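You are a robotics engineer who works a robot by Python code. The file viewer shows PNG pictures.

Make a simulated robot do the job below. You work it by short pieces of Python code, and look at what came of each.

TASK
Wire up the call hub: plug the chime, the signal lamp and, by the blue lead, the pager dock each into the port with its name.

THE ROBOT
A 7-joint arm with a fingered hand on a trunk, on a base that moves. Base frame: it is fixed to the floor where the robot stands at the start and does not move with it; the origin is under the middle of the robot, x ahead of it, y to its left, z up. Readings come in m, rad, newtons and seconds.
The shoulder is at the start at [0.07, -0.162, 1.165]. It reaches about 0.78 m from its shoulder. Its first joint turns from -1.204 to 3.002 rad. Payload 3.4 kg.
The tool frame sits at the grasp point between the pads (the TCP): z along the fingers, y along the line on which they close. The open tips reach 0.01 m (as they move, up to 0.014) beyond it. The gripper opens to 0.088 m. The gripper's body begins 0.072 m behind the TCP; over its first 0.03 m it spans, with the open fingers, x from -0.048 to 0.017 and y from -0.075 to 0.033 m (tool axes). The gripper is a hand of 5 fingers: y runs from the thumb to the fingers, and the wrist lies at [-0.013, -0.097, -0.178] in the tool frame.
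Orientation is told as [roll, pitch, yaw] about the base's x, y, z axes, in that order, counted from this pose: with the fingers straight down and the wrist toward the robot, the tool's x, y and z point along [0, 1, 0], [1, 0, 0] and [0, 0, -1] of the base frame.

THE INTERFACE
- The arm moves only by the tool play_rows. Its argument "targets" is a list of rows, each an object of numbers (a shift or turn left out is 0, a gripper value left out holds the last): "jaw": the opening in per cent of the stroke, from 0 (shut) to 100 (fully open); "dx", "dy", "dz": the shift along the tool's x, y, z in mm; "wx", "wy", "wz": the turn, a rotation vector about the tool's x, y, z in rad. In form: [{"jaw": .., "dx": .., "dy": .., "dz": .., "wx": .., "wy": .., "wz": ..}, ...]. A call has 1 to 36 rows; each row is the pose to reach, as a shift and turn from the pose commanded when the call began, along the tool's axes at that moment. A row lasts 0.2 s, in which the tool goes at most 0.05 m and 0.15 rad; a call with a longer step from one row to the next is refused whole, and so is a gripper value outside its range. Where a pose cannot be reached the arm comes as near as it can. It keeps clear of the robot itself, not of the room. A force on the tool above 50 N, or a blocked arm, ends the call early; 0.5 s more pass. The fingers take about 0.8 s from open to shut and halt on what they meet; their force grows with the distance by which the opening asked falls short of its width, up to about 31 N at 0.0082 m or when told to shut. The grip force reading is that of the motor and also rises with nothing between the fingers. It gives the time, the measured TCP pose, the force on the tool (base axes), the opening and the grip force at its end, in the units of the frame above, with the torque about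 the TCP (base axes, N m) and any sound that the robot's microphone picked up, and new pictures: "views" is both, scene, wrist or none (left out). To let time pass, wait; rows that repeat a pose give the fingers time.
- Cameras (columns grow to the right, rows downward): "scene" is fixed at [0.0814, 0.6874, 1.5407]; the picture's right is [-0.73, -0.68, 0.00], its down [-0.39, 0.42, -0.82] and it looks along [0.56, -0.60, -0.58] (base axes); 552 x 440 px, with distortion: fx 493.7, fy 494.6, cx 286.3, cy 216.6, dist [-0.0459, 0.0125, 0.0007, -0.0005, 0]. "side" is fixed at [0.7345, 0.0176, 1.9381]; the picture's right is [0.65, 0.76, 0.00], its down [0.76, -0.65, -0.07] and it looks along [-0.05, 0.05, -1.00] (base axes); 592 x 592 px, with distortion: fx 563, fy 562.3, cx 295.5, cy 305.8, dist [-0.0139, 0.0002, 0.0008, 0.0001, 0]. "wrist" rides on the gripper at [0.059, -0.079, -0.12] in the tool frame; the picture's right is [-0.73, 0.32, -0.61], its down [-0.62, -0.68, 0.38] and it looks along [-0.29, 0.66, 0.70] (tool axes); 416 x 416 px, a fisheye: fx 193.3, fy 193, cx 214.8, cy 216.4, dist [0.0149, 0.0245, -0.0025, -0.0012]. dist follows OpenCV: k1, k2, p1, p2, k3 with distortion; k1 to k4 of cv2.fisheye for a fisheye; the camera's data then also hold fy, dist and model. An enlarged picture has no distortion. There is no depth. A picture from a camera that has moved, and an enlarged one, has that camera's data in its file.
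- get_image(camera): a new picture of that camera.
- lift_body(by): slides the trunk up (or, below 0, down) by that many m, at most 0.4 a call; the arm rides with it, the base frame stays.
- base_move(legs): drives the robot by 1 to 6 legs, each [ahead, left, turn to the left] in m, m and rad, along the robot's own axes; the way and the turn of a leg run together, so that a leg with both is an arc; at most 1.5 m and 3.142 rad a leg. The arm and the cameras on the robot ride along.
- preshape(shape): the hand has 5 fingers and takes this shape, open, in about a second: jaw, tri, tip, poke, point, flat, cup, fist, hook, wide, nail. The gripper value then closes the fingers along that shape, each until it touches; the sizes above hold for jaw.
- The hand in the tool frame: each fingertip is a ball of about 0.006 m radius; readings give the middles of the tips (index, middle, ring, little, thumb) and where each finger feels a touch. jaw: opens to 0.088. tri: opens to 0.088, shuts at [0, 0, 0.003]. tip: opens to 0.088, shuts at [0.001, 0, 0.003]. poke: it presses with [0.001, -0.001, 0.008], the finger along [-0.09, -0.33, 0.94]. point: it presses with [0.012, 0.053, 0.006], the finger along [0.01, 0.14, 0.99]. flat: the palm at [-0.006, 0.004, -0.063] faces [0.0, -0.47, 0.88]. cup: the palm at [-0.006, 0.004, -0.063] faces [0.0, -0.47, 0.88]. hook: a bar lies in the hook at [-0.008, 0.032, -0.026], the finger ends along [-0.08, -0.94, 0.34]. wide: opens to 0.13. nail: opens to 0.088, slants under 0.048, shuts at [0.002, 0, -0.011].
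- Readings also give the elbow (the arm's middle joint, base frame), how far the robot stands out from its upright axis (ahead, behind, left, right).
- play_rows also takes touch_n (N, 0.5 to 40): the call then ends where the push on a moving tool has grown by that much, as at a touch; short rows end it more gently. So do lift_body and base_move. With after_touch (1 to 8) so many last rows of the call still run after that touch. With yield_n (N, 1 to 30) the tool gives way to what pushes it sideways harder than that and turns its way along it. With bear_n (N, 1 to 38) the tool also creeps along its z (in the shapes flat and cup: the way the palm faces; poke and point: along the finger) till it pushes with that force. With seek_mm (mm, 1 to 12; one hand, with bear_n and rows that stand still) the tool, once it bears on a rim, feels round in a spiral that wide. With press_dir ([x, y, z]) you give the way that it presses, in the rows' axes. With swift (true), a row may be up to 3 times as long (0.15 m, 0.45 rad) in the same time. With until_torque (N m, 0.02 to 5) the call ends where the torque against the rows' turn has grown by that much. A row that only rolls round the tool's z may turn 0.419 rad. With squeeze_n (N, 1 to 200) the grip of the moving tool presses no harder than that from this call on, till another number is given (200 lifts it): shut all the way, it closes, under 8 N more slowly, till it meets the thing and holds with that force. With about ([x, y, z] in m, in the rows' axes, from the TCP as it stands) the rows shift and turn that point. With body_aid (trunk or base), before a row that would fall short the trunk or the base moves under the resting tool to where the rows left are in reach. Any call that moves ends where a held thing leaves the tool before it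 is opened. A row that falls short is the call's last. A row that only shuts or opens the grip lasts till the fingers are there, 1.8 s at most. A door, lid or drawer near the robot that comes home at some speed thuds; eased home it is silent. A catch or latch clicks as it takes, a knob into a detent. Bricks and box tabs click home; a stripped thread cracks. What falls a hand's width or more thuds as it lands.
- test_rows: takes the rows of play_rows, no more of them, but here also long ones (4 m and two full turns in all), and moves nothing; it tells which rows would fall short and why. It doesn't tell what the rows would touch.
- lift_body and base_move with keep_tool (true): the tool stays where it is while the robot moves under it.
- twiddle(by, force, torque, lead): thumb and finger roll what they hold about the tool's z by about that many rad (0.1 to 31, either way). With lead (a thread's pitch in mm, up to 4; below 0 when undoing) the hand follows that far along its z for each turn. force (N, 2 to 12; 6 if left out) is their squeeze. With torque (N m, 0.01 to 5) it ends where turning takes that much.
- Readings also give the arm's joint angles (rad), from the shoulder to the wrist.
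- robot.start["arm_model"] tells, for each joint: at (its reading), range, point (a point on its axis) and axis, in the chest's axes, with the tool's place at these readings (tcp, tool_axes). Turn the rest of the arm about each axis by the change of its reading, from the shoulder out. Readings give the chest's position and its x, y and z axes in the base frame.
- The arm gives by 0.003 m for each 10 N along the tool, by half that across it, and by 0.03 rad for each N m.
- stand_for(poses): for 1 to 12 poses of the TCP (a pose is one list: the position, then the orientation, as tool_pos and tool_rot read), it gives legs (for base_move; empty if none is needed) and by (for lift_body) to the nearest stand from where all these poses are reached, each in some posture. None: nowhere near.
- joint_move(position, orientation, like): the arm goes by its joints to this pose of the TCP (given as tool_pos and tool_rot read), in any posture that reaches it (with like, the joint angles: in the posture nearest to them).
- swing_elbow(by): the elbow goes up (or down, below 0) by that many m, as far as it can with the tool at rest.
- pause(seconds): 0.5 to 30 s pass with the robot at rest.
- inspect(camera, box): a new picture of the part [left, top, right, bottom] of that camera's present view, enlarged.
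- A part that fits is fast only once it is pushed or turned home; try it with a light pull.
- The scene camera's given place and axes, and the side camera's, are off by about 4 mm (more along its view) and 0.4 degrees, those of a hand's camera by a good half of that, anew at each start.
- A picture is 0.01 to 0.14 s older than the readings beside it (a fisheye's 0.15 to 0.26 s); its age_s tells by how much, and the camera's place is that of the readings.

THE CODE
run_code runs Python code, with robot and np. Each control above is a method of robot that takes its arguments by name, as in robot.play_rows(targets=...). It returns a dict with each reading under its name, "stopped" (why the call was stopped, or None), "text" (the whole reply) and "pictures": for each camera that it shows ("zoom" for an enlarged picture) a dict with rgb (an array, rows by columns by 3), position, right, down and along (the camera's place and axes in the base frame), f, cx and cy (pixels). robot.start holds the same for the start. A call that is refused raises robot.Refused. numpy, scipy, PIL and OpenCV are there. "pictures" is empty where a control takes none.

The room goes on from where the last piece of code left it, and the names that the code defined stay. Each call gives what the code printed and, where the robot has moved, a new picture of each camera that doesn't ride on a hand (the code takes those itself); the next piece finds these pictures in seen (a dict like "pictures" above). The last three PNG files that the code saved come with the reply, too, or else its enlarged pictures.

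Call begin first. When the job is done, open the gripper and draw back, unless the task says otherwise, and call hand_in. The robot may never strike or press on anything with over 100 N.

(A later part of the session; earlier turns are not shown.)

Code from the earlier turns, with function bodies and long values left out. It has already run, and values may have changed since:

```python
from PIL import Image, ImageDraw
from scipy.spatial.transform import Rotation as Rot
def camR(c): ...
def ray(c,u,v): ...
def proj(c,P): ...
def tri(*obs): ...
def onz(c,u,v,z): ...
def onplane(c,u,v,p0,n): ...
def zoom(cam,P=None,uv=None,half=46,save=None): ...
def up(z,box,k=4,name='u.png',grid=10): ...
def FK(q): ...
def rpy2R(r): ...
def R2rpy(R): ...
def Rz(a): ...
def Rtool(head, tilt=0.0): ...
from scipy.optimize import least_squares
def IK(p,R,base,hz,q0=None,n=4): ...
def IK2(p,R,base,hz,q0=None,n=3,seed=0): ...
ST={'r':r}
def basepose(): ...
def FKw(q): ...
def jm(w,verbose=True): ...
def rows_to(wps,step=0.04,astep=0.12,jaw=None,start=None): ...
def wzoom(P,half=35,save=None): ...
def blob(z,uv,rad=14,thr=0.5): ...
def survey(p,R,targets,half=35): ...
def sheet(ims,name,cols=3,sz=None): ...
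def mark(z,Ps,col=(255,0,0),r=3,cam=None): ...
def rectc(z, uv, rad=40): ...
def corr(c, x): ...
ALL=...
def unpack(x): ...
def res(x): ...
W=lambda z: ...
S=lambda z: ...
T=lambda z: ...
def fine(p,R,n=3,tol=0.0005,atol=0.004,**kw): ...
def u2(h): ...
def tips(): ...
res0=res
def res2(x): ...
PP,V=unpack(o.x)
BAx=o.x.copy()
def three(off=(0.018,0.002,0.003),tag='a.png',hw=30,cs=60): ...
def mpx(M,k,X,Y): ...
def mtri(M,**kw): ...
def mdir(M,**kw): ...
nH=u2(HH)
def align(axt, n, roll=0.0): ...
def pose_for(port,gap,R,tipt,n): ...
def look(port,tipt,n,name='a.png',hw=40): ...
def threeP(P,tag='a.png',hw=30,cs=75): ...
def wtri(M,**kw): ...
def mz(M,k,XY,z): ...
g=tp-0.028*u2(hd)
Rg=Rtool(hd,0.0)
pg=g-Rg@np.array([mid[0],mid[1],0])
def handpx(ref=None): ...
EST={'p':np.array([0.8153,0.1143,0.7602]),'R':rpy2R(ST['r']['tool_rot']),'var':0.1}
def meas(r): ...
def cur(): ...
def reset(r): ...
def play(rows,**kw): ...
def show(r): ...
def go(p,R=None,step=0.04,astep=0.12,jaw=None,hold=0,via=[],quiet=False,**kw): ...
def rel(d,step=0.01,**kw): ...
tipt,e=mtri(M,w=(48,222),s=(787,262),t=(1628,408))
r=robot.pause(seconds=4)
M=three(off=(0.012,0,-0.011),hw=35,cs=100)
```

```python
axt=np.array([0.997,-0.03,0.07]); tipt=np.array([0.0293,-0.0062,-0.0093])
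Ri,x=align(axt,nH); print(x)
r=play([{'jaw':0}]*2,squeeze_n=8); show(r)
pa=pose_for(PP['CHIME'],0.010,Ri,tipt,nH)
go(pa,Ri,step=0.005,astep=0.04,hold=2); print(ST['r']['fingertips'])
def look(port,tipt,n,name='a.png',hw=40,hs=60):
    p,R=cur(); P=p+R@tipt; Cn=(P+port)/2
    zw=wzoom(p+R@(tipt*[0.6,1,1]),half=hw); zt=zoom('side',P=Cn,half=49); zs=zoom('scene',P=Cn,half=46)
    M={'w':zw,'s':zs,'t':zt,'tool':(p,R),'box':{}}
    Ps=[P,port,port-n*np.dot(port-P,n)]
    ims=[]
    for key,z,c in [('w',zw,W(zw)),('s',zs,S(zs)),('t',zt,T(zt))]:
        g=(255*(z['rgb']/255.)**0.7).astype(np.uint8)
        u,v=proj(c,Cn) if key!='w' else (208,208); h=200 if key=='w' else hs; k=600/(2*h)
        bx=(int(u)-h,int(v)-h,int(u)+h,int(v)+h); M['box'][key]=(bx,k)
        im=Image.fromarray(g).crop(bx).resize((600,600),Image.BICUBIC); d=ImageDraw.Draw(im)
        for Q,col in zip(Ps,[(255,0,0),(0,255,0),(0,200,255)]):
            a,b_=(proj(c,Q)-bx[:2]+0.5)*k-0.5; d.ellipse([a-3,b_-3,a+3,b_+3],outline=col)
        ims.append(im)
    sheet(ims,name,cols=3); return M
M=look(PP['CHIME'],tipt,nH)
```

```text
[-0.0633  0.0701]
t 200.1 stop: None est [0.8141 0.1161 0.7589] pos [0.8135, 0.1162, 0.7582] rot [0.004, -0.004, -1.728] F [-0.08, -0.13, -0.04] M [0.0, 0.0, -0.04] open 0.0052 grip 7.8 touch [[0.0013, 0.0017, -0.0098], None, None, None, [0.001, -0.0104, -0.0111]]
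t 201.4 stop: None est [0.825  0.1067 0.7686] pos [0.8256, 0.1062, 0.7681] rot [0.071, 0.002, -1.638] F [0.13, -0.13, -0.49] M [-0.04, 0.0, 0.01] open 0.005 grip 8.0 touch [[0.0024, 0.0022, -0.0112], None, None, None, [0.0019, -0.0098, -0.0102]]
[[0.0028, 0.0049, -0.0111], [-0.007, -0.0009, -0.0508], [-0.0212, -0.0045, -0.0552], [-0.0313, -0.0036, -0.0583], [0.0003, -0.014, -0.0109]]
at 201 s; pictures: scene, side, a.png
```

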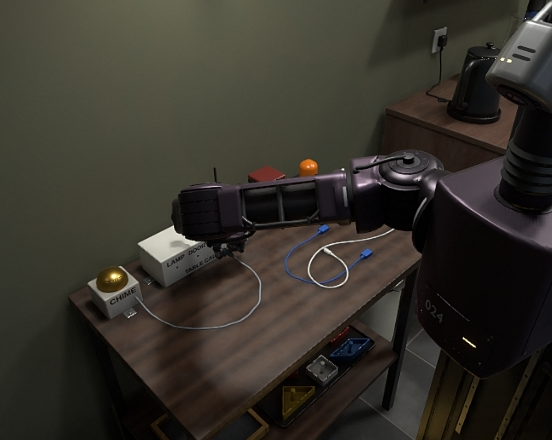

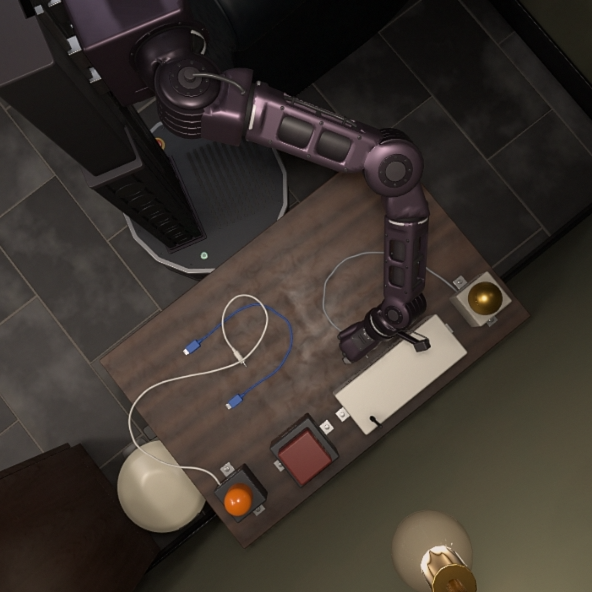

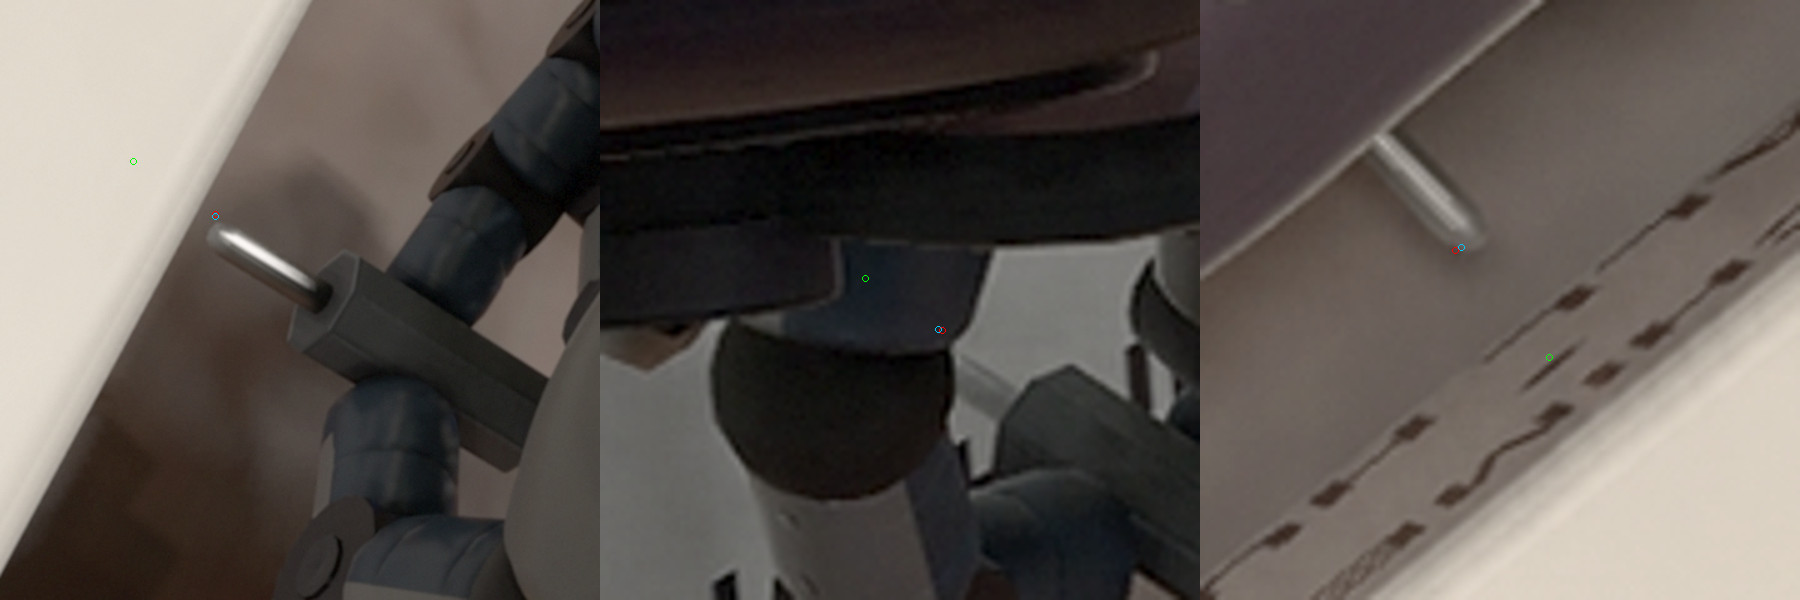

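```python
def mpx(M,k,X,Y):
    bx,kk=M['box'][k]; X=X-600*'wst'.index(k); return (bx[0]+(X+0.5)/kk-0.5,bx[1]+(Y+0.5)/kk-0.5)
# add the port as the top camera sees it to the fit
ALL.append(('t',-1,'CHIME',M['t'],np.array(mpx(M,'t',1549,368))))
def res2(x):
    P,V=unpack(x)
    return np.r_[res0(x),(P['ctip'][2]-0.7455)/0.0005,(P['cboot'][2]-0.7455)/0.0005]
o=least_squares(res2,BAx,x_scale=0.001); XW,XS,XT=o.x[:6],o.x[6:12],o.x[12:18]
PP,V=unpack(o.x); HH=o.x[21]; BAx=o.x.copy(); nH=u2(HH)
print(XW,XS,XT,HH,o.cost,PP['CHIME'])
CF={'w':lambda z:W(z),'s':lambda z:S(z),'t':lambda z:T(z)}
def fitpin(M,pts,lines,port,n):
    # tip from points and from lines through the pin; result as offset (along, left, up) from the port
    A=[];b=[]
    for k,v in pts.items():
        o_,d=ray(CF[k](M[k]),*mpx(M,k,*v)); Mx=np.eye(3)-np.outer(d,d); A+=list(Mx); b+=list(Mx@o_)
    N=[]
    for k,(a,c) in lines.items():
        cam=CF[k](M[k]); o_,d1=ray(cam,*mpx(M,k,*a)); d2=ray(cam,*mpx(M,k,*c))[1]; nn=np.cross(d1,d2); nn/=np.linalg.norm(nn); N.append(nn)
        if k not in pts: A.append(nn); b.append(nn@o_)
    A=np.array(A);b=np.array(b); P=np.linalg.lstsq(A,b,rcond=None)[0]
    B=np.array([n,np.cross([0,0,1],n),[0,0,1]])
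    out={'P':P,'off':B@(P-port)*1000,'res':np.abs(A@P-b).max()*1000,'tool':M['tool'][1].T@(P-M['tool'][0])}
    if len(N)>1:
        d=np.linalg.svd(np.array(N))[2][-1]; d*=np.sign(d@n); out['dir']=B@d; out['dirtool']=M['tool'][1].T@d
    return out
print(fitpin(M,dict(w=(210,232),t=(1480,245)),dict(w=((210,232),(318,296)),t=((1480,245),(1385,138)),s=((960,368),(1015,412))),PP['CHIME'],nH))
print(fitpin(M,dict(w=(210,232),t=(1480,245)),dict(w=((210,232),(318,296)),t=((1480,245),(1385,138))),PP['CHIME'],nH))
print(fitpin(M,dict(t=(1480,245)),dict(t=((1480,245),(1385,138)),s=((960,368),(1015,412))),PP['CHIME'],nH))
```

```text
[ 0.0004 -0.0004 -0.0044 -0.0012  0.003  -0.0034] [-0.0072 -0.0003  0.002  -0.0021  0.0013  0.    ] [ 0.0016 -0.0015 -0.0004 -0.0045 -0.0014  0.0008] -0.03338224533534854 30.8731068893478 [0.8635 0.111  0.7797]
{'P': array([0.8539, 0.113 , 0.7798]), 'off': array([-9.6509,  1.6618,  0.0489]), 'res': np.float64(0.26538072269333135), 'tool': array([ 0.0291, -0.0082, -0.0092]), 'dir': array([0.9967, 0.0479, 0.0661]), 'dirtool': array([ 0.9968, -0.0795,  0.0042])}
{'P': array([0.8539, 0.113 , 0.7798]), 'off': array([-9.6511,  1.6652,  0.0189]), 'res': np.float64(0.26857913971789493), 'tool': array([ 0.0291, -0.0082, -0.0091]), 'dir': array([ 0.9984,  0.0515, -0.0238]), 'dirtool': array([ 0.9921, -0.0831,  0.094 ])}
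{'P': array([0.8542, 0.1129, 0.7797]), 'off': array([-9.3685,  1.5487, -0.0612]), 'res': np.float64(6.938893903907228e-14), 'tool': array([ 0.0294, -0.0081, -0.009 ]), 'dir': array([0.9899, 0.0384, 0.1367]), 'dirtool': array([ 0.9953, -0.0699, -0.0667])}
at 201 s; pictures: none, as the robot has not moved
```

```python
tipt=np.array([0.0291,-0.0082,-0.0092])
Ri=Rz(-0.048)@cur()[1]
go(pose_for(PP['CHIME'],0.005,Ri,tipt,nH),Ri,step=0.003,astep=0.02,hold=2)
def depth(port,tipt,n):
    p,R=cur(); B=np.array([n,np.cross([0,0,1],n),[0,0,1]]); return (B@(p+R@tipt-port)*1000).round(1)
r=go(pose_for(PP['CHIME'],-0.012,Ri,tipt,nH),Ri,step=0.001,touch_n=3)
print(depth(PP['CHIME'],tipt,nH), r['fingertips']); print(r['text'])
M=look(PP['CHIME'],tipt,nH)
```

```text
t 202.5 stop: None est [0.8295 0.1066 0.7691] pos [0.8298, 0.1073, 0.7701] rot [0.066, 0.002, -1.684] F [0.02, -0.43, -0.03] M [-0.03, 0.0, 0.01] open 0.005 grip 8.9 touch [[0.0025, 0.0016, -0.0114], None, None, None, [0.0016, -0.0101, -0.0112]]
t 205.5 stop: stopped in row 11: the force on the tool changed by as much as was asked; the commanded pose now lies on the row's line, as far along as the tool got est [0.8375 0.1071 0.7683] pos [0.8375, 0.1071, 0.7683] rot [0.066, 0.002, -1.684] F [-2.2, -0.5, 0.8] M [-0.01, -0.02, -0.01] open 0.004 grip 7.6 touch [[0.0032, 0.0012, -0.0096], None, None, None, [0.0017, -0.0101, -0.0105]]
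[ 3.1  1.1 -0.3] [[0.0039, 0.0057, -0.0103], [-0.007, -0.0009, -0.0508], [-0.0212, -0.0045, -0.0552], [-0.0313, -0.0036, -0.0583], [0.0003, -0.014, -0.0109]]
t: 205.5
tool_pos: [0.8375, 0.1071, 0.7683]
tool_rot: [0.066, 0.002, -1.684]
contact_force: [-2.2, -0.5, 0.8]
moment: [-0.01, -0.02, -0.01]
opening: 0.004
grip_force: 7.6
shape: nail
fingertips: [[0.0039, 0.0057, -0.0103], [-0.007, -0.0009, -0.0508], [-0.0212, -0.0045, -0.0552], [-0.0313, -0.0036, -0.0583], [0.0003, -0.014, -0.0109]]
touch: [[0.0032, 0.0012, -0.0096], -, -, -, [0.0017, -0.0101, -0.0105]]
joint angles: [1.335, 0.609, 2.255, 1.157, 0.733, 0.812, -1.464]
elbow: [0.6194, 0.2939, 1.0874]
joints allow a turn about the tool's z of: [0.698, -2.967]
trunk travel left (down, up): [-0.647, 0.293]
robot x, y, heading: [0.1918, 0.1097, 1.284]
stands out: [0.367, 0.261, 0.261, 0.669]
chest position: [0.1942, 0.1089, 1.161]
chest axes: [[0.2889, 0.9574, -0.0004], [-0.9573, 0.2889, 0.0022], [0.0022, -0.0003, 1.0]]
stopped in row 11: the force on the tool changed by as much as was asked; the commanded pose now lies on the row's line, as far along as the tool got
at 205 s; pictures: scene, side, a.png
```

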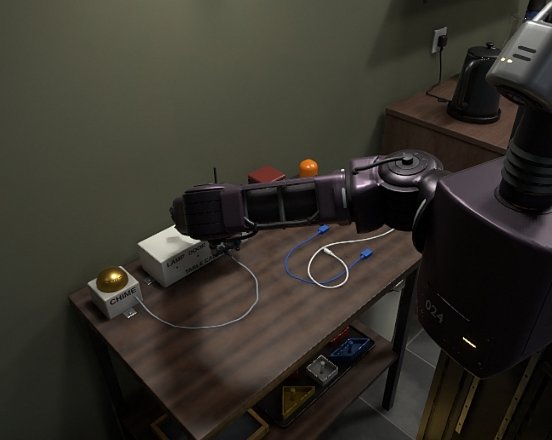

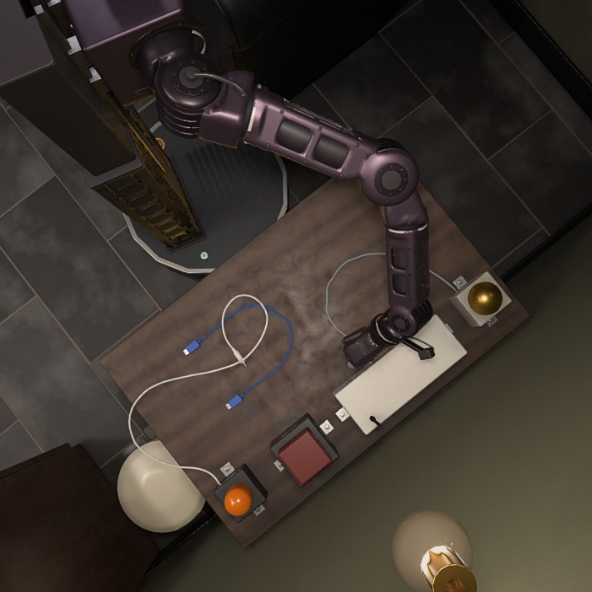

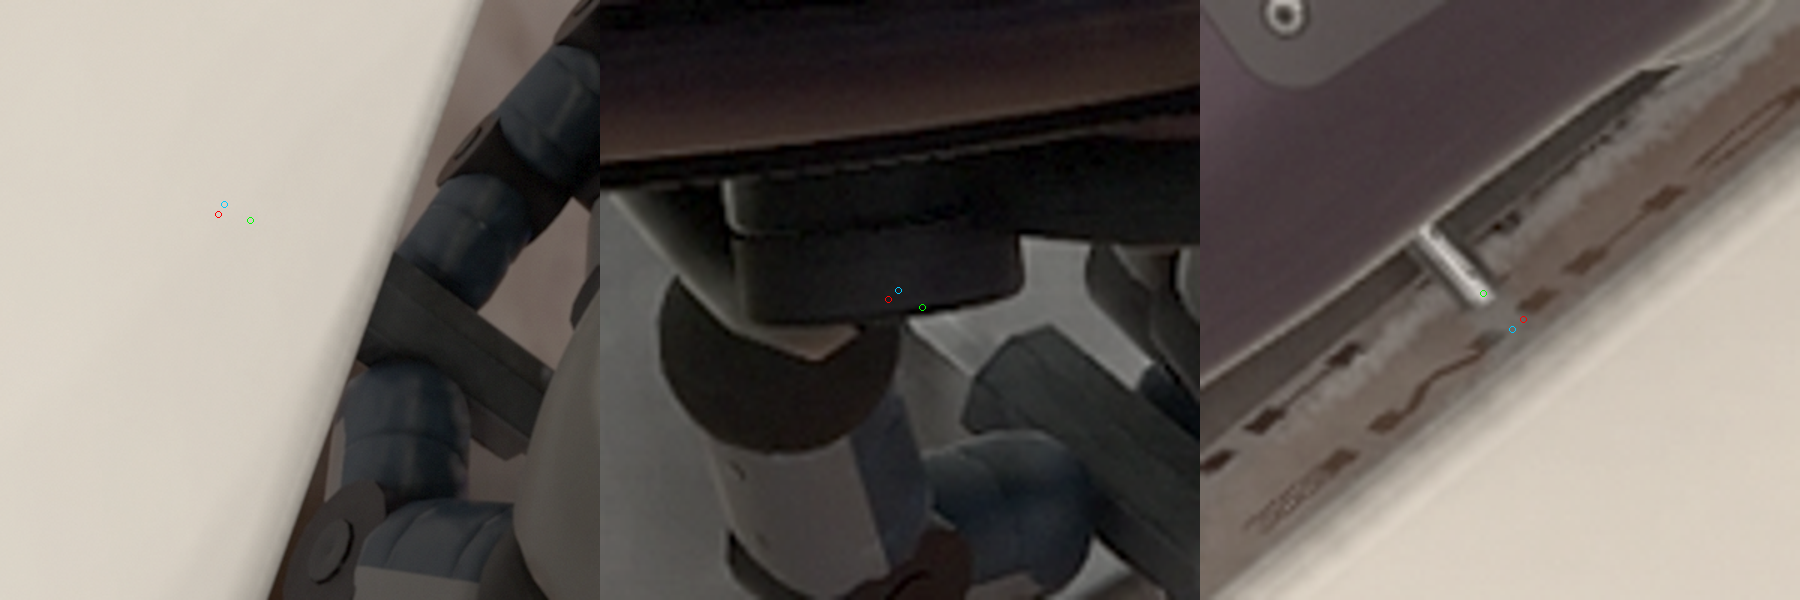

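```python
r=play([{'jaw':0}]*2,squeeze_n=12); show(r)
for k in range(4):
    r=rel(nH*0.002,step=0.001,hold=2,quiet=True)
    print(depth(PP['CHIME'],tipt,nH),r.get('mean force'),r['opening'],r['grip_force'],r['fingertips'][0],r['fingertips'][4],r['stopped'],[l for l in r['text'].split('\n') if 'sound' in l or 'click' in l])
    if r['stopped'] or abs(r['mean force'][0])>9: break
M=look(PP['CHIME'],tipt,nH)
```

```text
t 205.9 stop: None est [0.8375 0.1071 0.7683] pos [0.8374, 0.107, 0.7682] rot [0.066, 0.002, -1.684] F [-1.81, 0.5, 0.28] M [0.0, -0.05, 0.01] open 0.004 grip 11.9 touch [[0.0027, 0.0014, -0.0101], None, None, None, [0.0014, -0.0101, -0.0109]]
[ 4.3  1.  -0.6] [-3.29, -0.54, -0.49] 0.0039 12.0 [0.0045, 0.0056, -0.0099] [0.001, -0.0133, -0.0122] None []
[ 6.2  0.8 -1.3] [-6.65, -0.06, 0.26] 0.0044 11.9 [0.0036, 0.0047, -0.0101] [0.001, -0.0133, -0.0122] None []
[ 7.6  0.6 -1.1] [-8.92, 1.13, -0.56] 0.0044 12.2 [0.0036, 0.0047, -0.0101] [0.001, -0.0133, -0.0122] None []
[ 9.4  0.1 -0.8] [-10.36, 1.59, 0.53] 0.0044 11.8 [0.0036, 0.0047, -0.0101] [0.001, -0.0133, -0.0122] None []
at 210 s; pictures: scene, side, a.png
```

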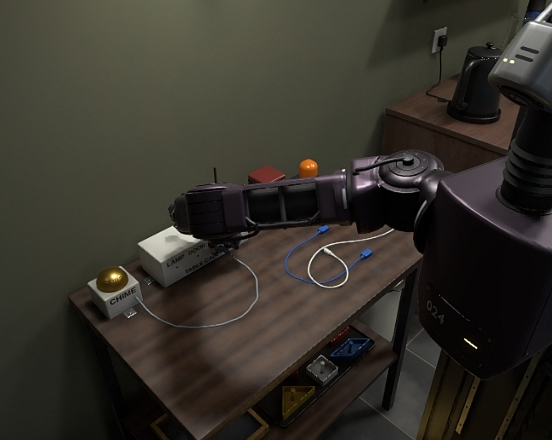

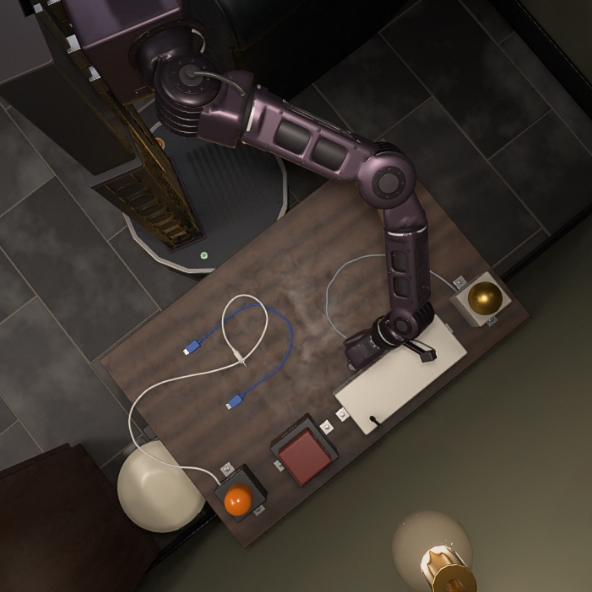

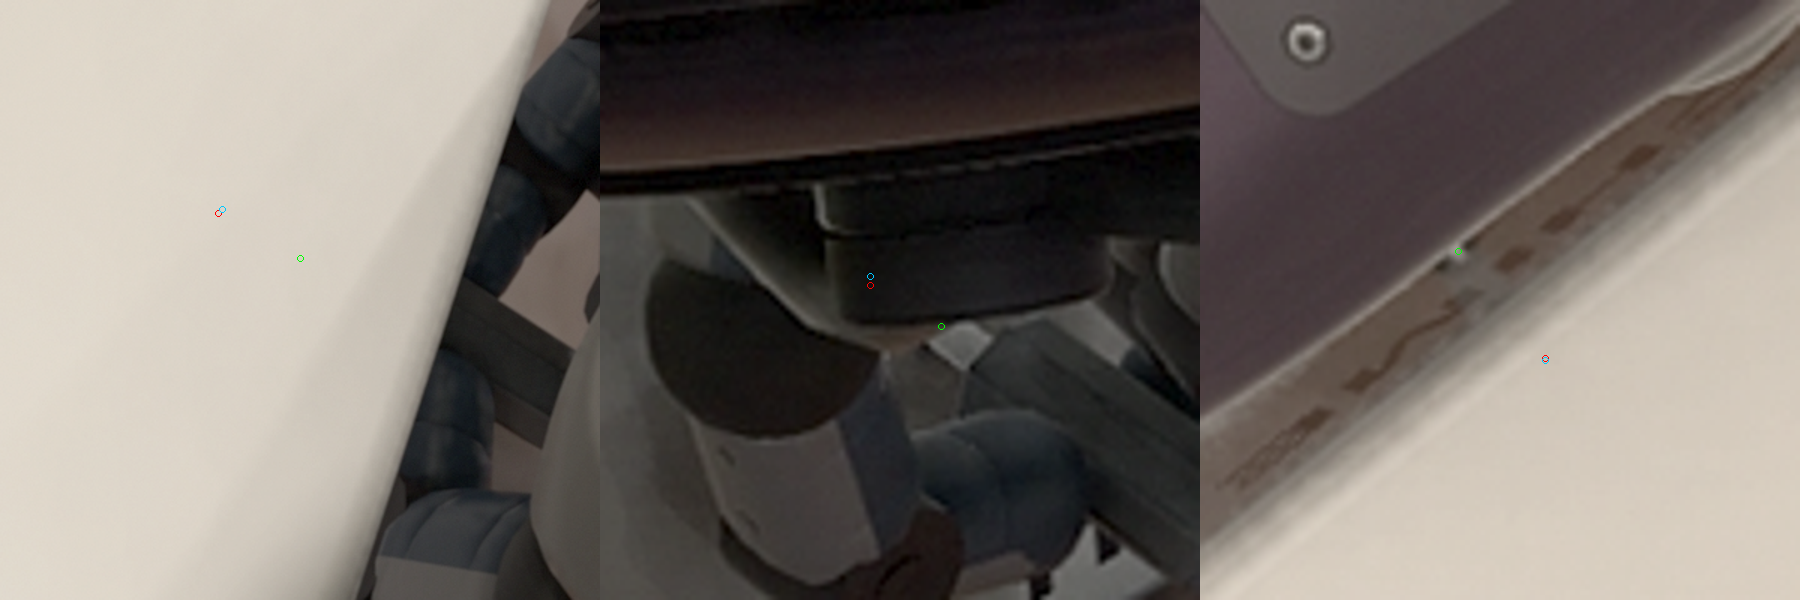

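```python
print(ST['r']['text'])
def jack_lines(tip,n):
    l=np.cross([0,0,1],n); l/=np.linalg.norm(l); u=np.cross(n,l); Ls=[]
    def ring(s,r,N=8): return [tip-n*s+r*(np.cos(a)*l+np.sin(a)*u) for a in np.arange(N+1)*2*np.pi/N]
    Ls+=[ring(0.014,0.0056),ring(0.040,0.0056),ring(0.052,0.0027),[tip,tip-n*0.014]]
    return Ls
def overlay(z,c,Ls,P,h=60,gam=0.6,size=700):
    u,v=proj(c,P); bx=(int(u)-h,int(v)-h,int(u)+h,int(v)+h); k=size/(2*h)
    im=Image.fromarray((255*(z['rgb']/255.)**gam).astype(np.uint8)).crop(bx).resize((size,size),Image.BICUBIC); d=ImageDraw.Draw(im)
    for L in Ls:
        q=(proj(c,np.array(L))-bx[:2]+0.5)*k-0.5; d.line([tuple(a) for a in q],fill=(255,60,60),width=1)
    return im
P=PP['CHIME']
sheet([overlay(M['s'],S(M['s']),jack_lines(P+nH*d,nH),P-nH*0.022,h=70) for d in (0.005,0.008)],'a.png',cols=2)
```

```text
t: 210.3
tool_pos: [0.843, 0.1047, 0.7686]
tool_rot: [0.066, 0.002, -1.684]
contact_force: [-10.3, 1.6, 0.5]
mean force: [-10.36, 1.59, 0.53]
moment: [-0.01, -0.15, 0.04]
opening: 0.0044
grip_force: 11.8
shape: nail
fingertips: [[0.0036, 0.0047, -0.0101], [-0.007, -0.0009, -0.0508], [-0.0212, -0.0045, -0.0552], [-0.0313, -0.0036, -0.0583], [0.001, -0.0133, -0.0122]]
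touch: [[0.0031, 0.0015, -0.0111], -, -, -, [0.0008, -0.0102, -0.0124]]
joint angles: [1.318, 0.627, 2.257, 1.108, 0.728, 0.838, -1.454]
elbow: [0.6252, 0.2864, 1.0837]
joints allow a turn about the tool's z of: [0.524, -2.967]
trunk travel left (down, up): [-0.647, 0.293]
robot x, y, heading: [0.1918, 0.1097, 1.284]
stands out: [0.362, 0.261, 0.261, 0.675]
chest position: [0.1924, 0.1092, 1.1624]
chest axes: [[0.2889, 0.9574, -0.0002], [-0.9574, 0.2889, 0.0005], [0.0005, 0.0, 1.0]]
at 210 s; pictures: a.png
```

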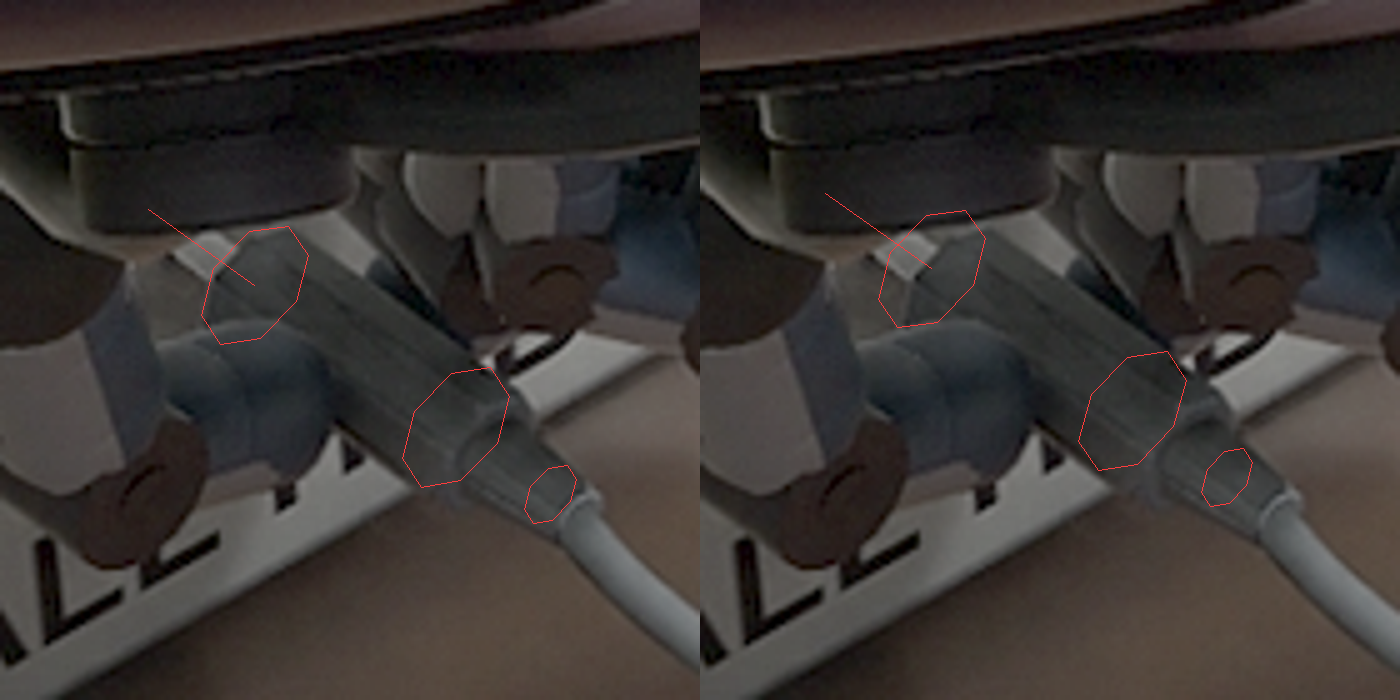

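```python
def stat(r,port,n):
    print(depth(port,tipt,n),'F',r.get('mean force',r['contact_force']),'M',r['moment'],r['opening'],r['grip_force'],'touch',[t for t in (r.get('touch') or []) if t],r['stopped'],[l for l in r['text'].split('\n') if 'sound' in l or 'click' in l or 'heard' in l])
lH=np.cross([0,0,1],nH); zz=np.array([0,0,1.])
r=rel(lH*0.0015+zz*0.001,step=0.001,hold=3,quiet=True); stat(r,P,nH)
M=look(PP['CHIME'],tipt,nH)
def jack_lines(tip,n):
    l=np.cross([0,0,1],n); l/=np.linalg.norm(l); u=np.cross(n,l); Ls=[]
    def ring(s,r,N=8): return [tip-n*s+r*(np.cos(a)*l+np.sin(a)*u) for a in np.arange(N+1)*2*np.pi/N]
    Ls+=[ring(0.014,0.0056),ring(0.042,0.0056),ring(0.052,0.0027),[tip,tip-n*0.014]]
    return Ls
sheet([overlay(M['s'],S(M['s']),jack_lines(P+nH*d,nH),P-nH*0.022,h=70) for d in (0.005,0.008)],'b.png',cols=2)
```

```text
[9.3 1.1 0.2] F [-9.15, 0.86, 0.81] M [0.0, -0.09, -0.04] 0.0046 12.3 touch [[0.003, 0.0016, -0.011], [0.0013, -0.0098, -0.0114]] None []
at 211 s; pictures: scene, side, a.png, b.png
```

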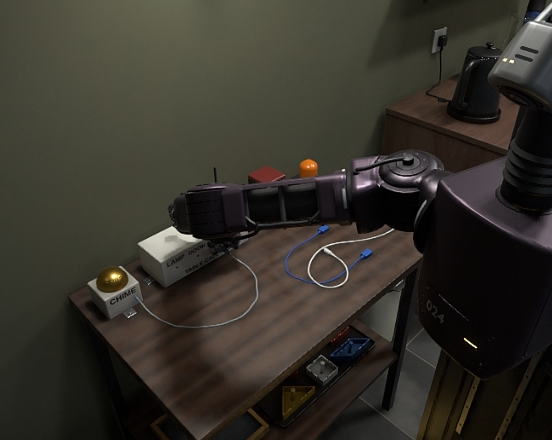

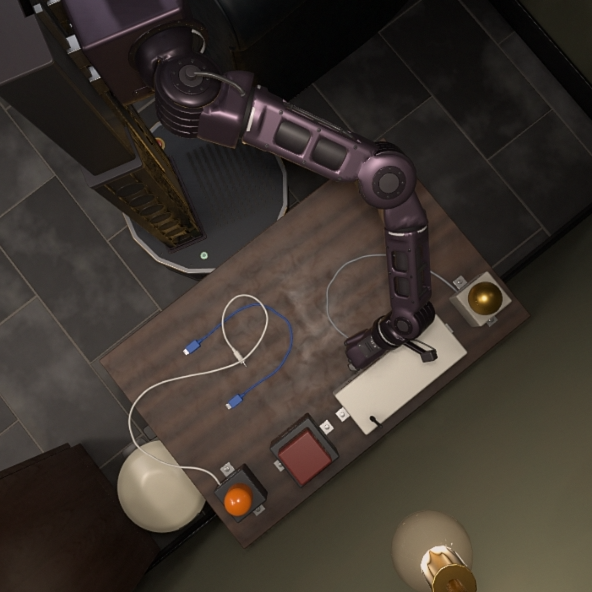

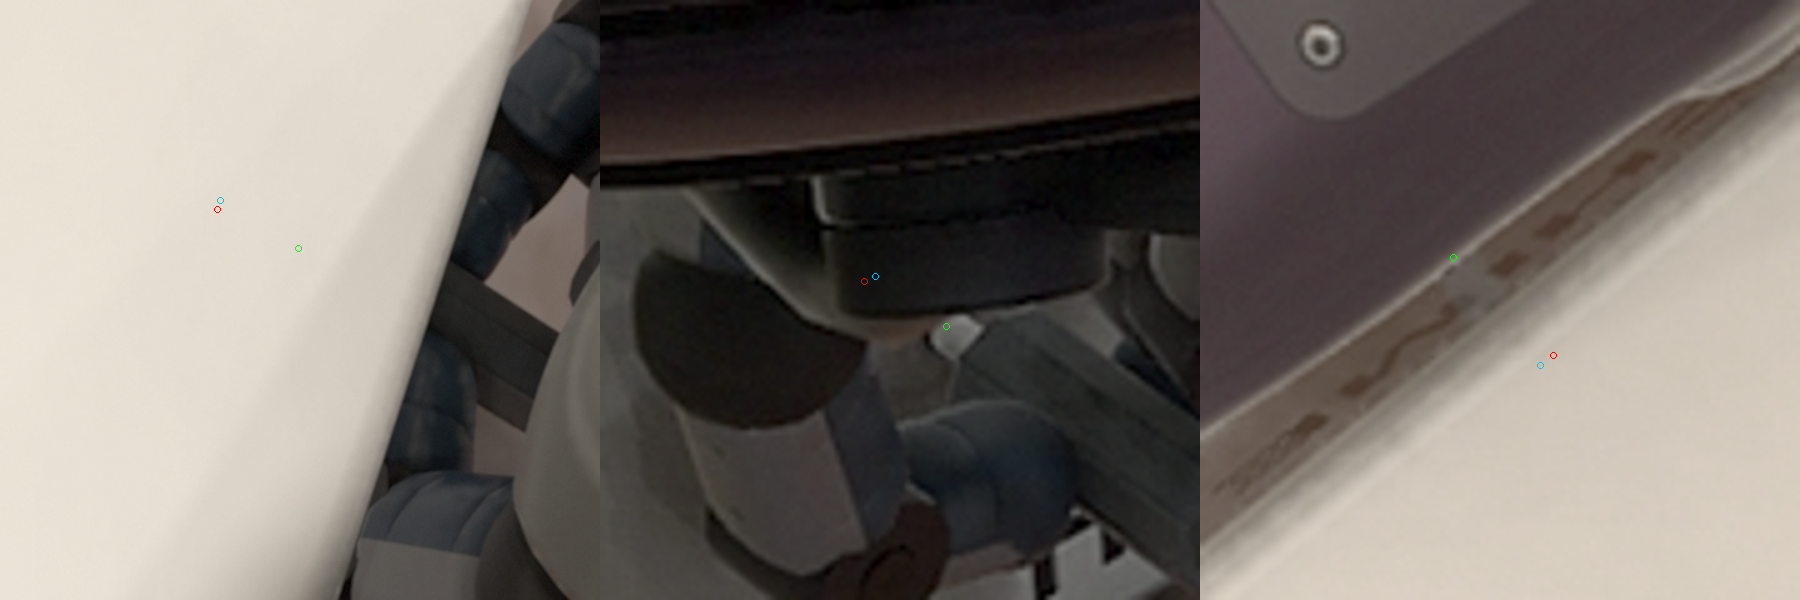

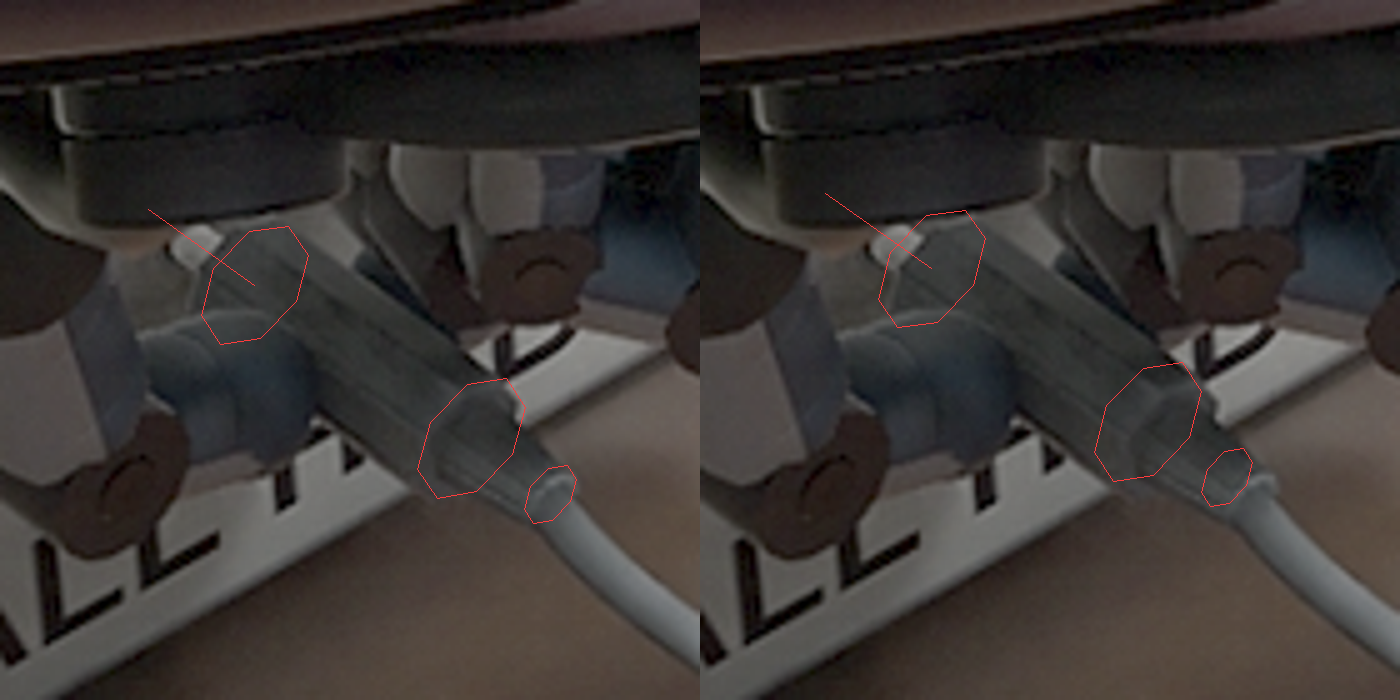

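```python
r=play([{'jaw':0}]*2,squeeze_n=15)
r=rel(lH*0.0005+zz*0.0005,step=0.001,hold=2,quiet=True); stat(r,P,nH)
for k in range(5):
    r=rel(nH*0.002,step=0.001,hold=2,quiet=True); stat(r,P,nH)
    if r['stopped'] or abs(r['mean force'][0])>15: break
M=look(PP['CHIME'],tipt,nH)
sheet([overlay(M['s'],S(M['s']),jack_lines(P+nH*d,nH),P-nH*0.018,h=70) for d in (0.010,0.014)],'b.png',cols=2)
```

```text
[9.2 1.5 0.8] F [-9.01, 0.4, 0.28] M [0.01, -0.08, 0.02] 0.0047 14.9 touch [[0.0032, 0.0013, -0.0114], [0.0028, -0.0099, -0.011]] None []
[10.8  1.5  0.8] F [-9.5, -0.15, 0.36] M [0.0, -0.12, 0.03] 0.0048 15.4 touch [[0.0034, 0.0027, -0.0108], [0.0017, -0.0102, -0.0109]] None []
[12.2  1.5  1. ] F [-12.15, 0.08, 1.12] M [-0.01, -0.16, 0.04] 0.0048 14.6 touch [[0.0029, 0.0016, -0.0112], [0.002, -0.0097, -0.0106]] None []
[14.3  1.3  1. ] F [-11.61, -1.0, 1.66] M [0.01, -0.12, 0.03] 0.0045 14.8 touch [[0.0028, 0.0019, -0.0121], [0.0024, -0.0107, -0.0119]] None []
[15.8  1.1  0.9] F [-11.82, -0.97, 0.86] M [0.02, -0.12, 0.03] 0.0045 14.6 touch [[0.0037, 0.0021, -0.0107], [0.0024, -0.0089, -0.0118]] None ['heard: snap']
[17.1  0.9  0.9] F [-14.63, -0.46, 3.24] M [0.05, -0.16, 0.03] 0.0046 14.7 touch [[0.0027, 0.002, -0.0109], [0.0022, -0.0088, -0.0114]] None []
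at 218 s; pictures: scene, side, a.png, b.png
```

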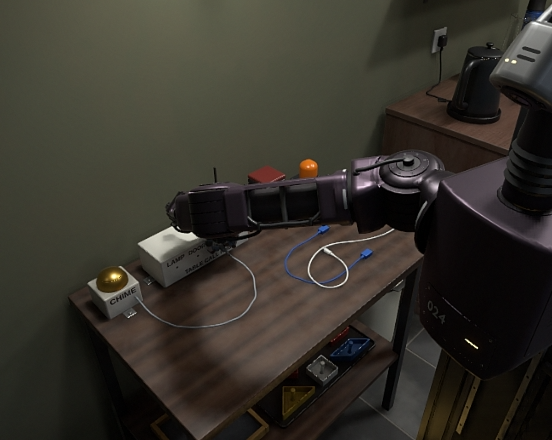

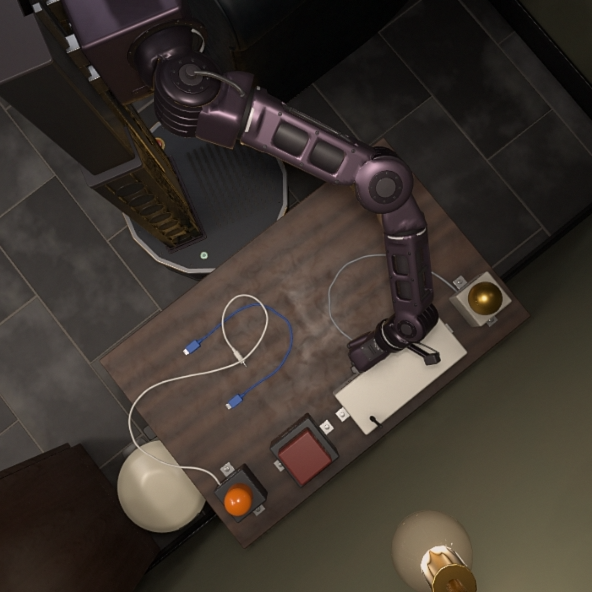

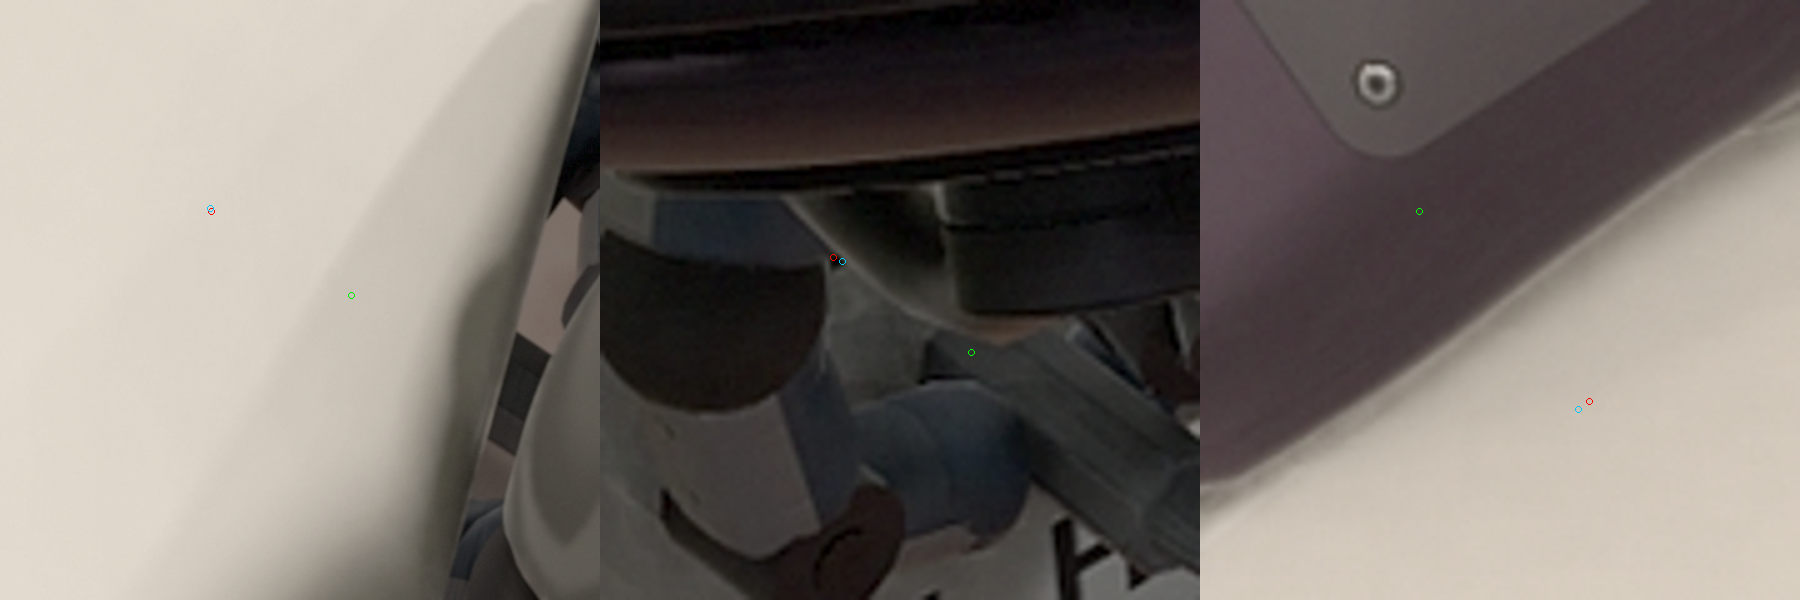

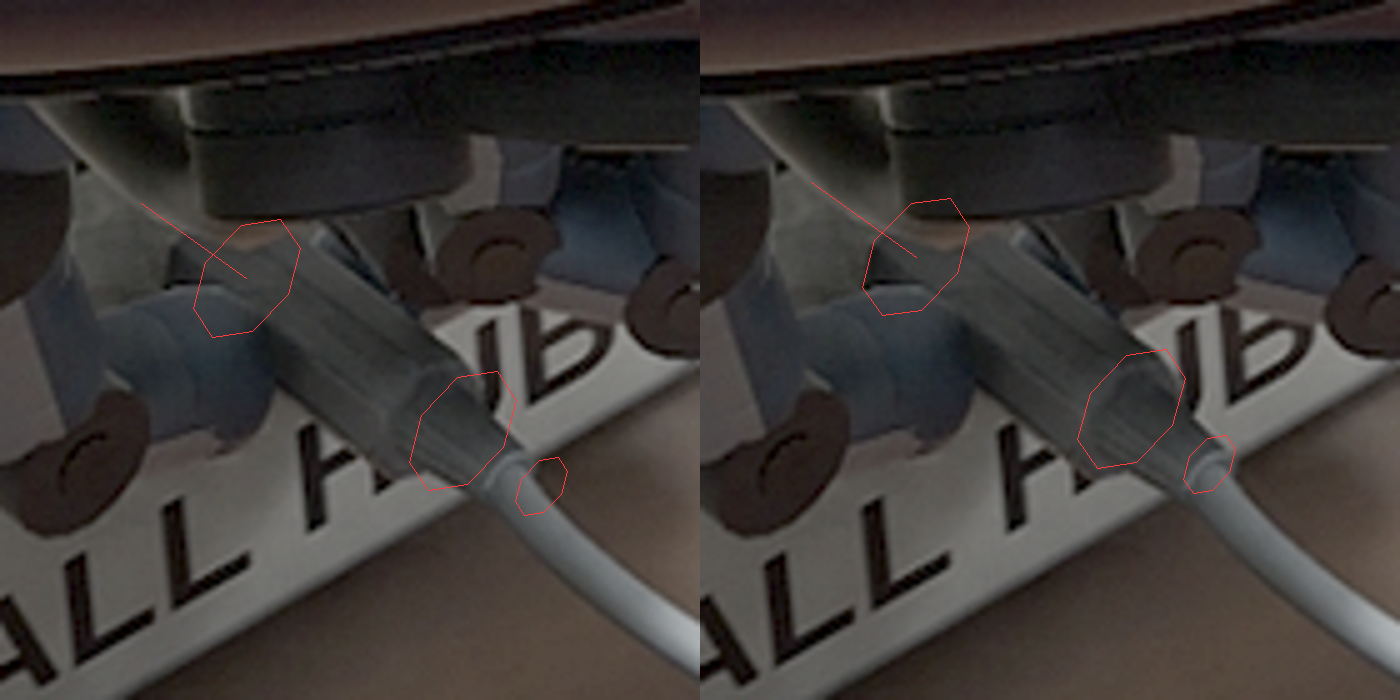

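```python
for k in range(7):
    r=rel(-nH*0.0015,step=0.001,hold=2,quiet=True); stat(r,P,nH)
    if r['stopped'] or r['mean force'][0]>1.5: break
r=rel(nH*0.001,step=0.001,hold=2,quiet=True); stat(r,P,nH)
r=play([{'jaw':25}]*3); stat(r,P,nH)
r=rel(-nH*0.008+zz*0.004,step=0.004,quiet=True); stat(r,P,nH)
r=rel(-nH*0.02+zz*0.05,step=0.012,quiet=True); stat(r,P,nH)
r=go((0.72,0.02,0.86),Rtool(0.2,0.05),step=0.03)
zs=zoom('scene',P=P,half=46); zt=zoom('side',P=P,half=49)
sheet([overlay(zs,S(zs),jack_lines(P+nH*0.014,nH),P-nH*0.018,h=70),overlay(zt,T(zt),jack_lines(P+nH*0.014,nH),P-nH*0.018,h=90)],'b.png',cols=2)
```

```text
[15.3  0.7  0.8] F [-12.01, -0.04, 2.19] M [0.01, -0.08, 0.03] 0.0045 15.1 touch [[0.0031, 0.0024, -0.0112], [0.0019, -0.01, -0.0119]] None []
[13.9  0.6  0.8] F [-9.23, -1.22, 1.66] M [0.03, -0.09, 0.0] 0.0045 14.9 touch [[0.0018, 0.0023, -0.0109], [0.0025, -0.0094, -0.0125]] None []
[13.   0.9  0.9] F [-5.99, -1.33, 1.77] M [-0.01, -0.05, 0.04] 0.0045 15.4 touch [[0.0026, 0.002, -0.0114], [0.0028, -0.0097, -0.012]] None []
[12.2  1.1  0.9] F [-3.06, -0.79, 0.96] M [0.01, -0.03, 0.04] 0.0046 14.9 touch [[0.0033, 0.0018, -0.0107], [0.0032, -0.0097, -0.0122]] None []
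[14.5  2.9  1.4] F [-1.4, -0.79, 1.13] M [0.0, 0.0, 0.04] 0.0045 15.1 touch [[0.0021, 0.0019, -0.011], [0.0026, -0.0101, -0.0109]] None []
[13.2  2.9  1.3] F [2.06, -2.07, 1.62] M [0.05, 0.01, 0.02] 0.0049 15.1 touch [[0.003, 0.0026, -0.0107], [0.0035, -0.01, -0.011]] None []
[14.2  2.9  1.3] F [0.61, -2.84, 1.71] M [0.05, -0.01, 0.04] 0.0049 14.7 touch [[0.0038, 0.0031, -0.0112], [0.0026, -0.0108, -0.0117]] None []
[14.2  2.9  1.3] F [0.05, -0.87, 0.37] M [0.01, -0.03, 0.0] 0.0223 0.1 touch [] None []
[6.  2.4 4.8] F [0.0, 0.5, 0.1] M [-0.02, -0.01, -0.03] 0.0223 0.0 touch [] None []
[-14.    2.9  54.7] F [-0.7, -0.4, -0.1] M [0.01, -0.02, 0.0] 0.0223 0.1 touch [] None []
t 230.2 stop: None est [0.7192 0.0199 0.8595] pos [0.7186, 0.0198, 0.8592] rot [0.051, -0.001, -1.37] F [0.3, 0.5, 1.1] M [-0.01, -0.01, 0.01] open 0.0222 grip 0.1 touch None
at 230 s; pictures: scene, side, b.png
```

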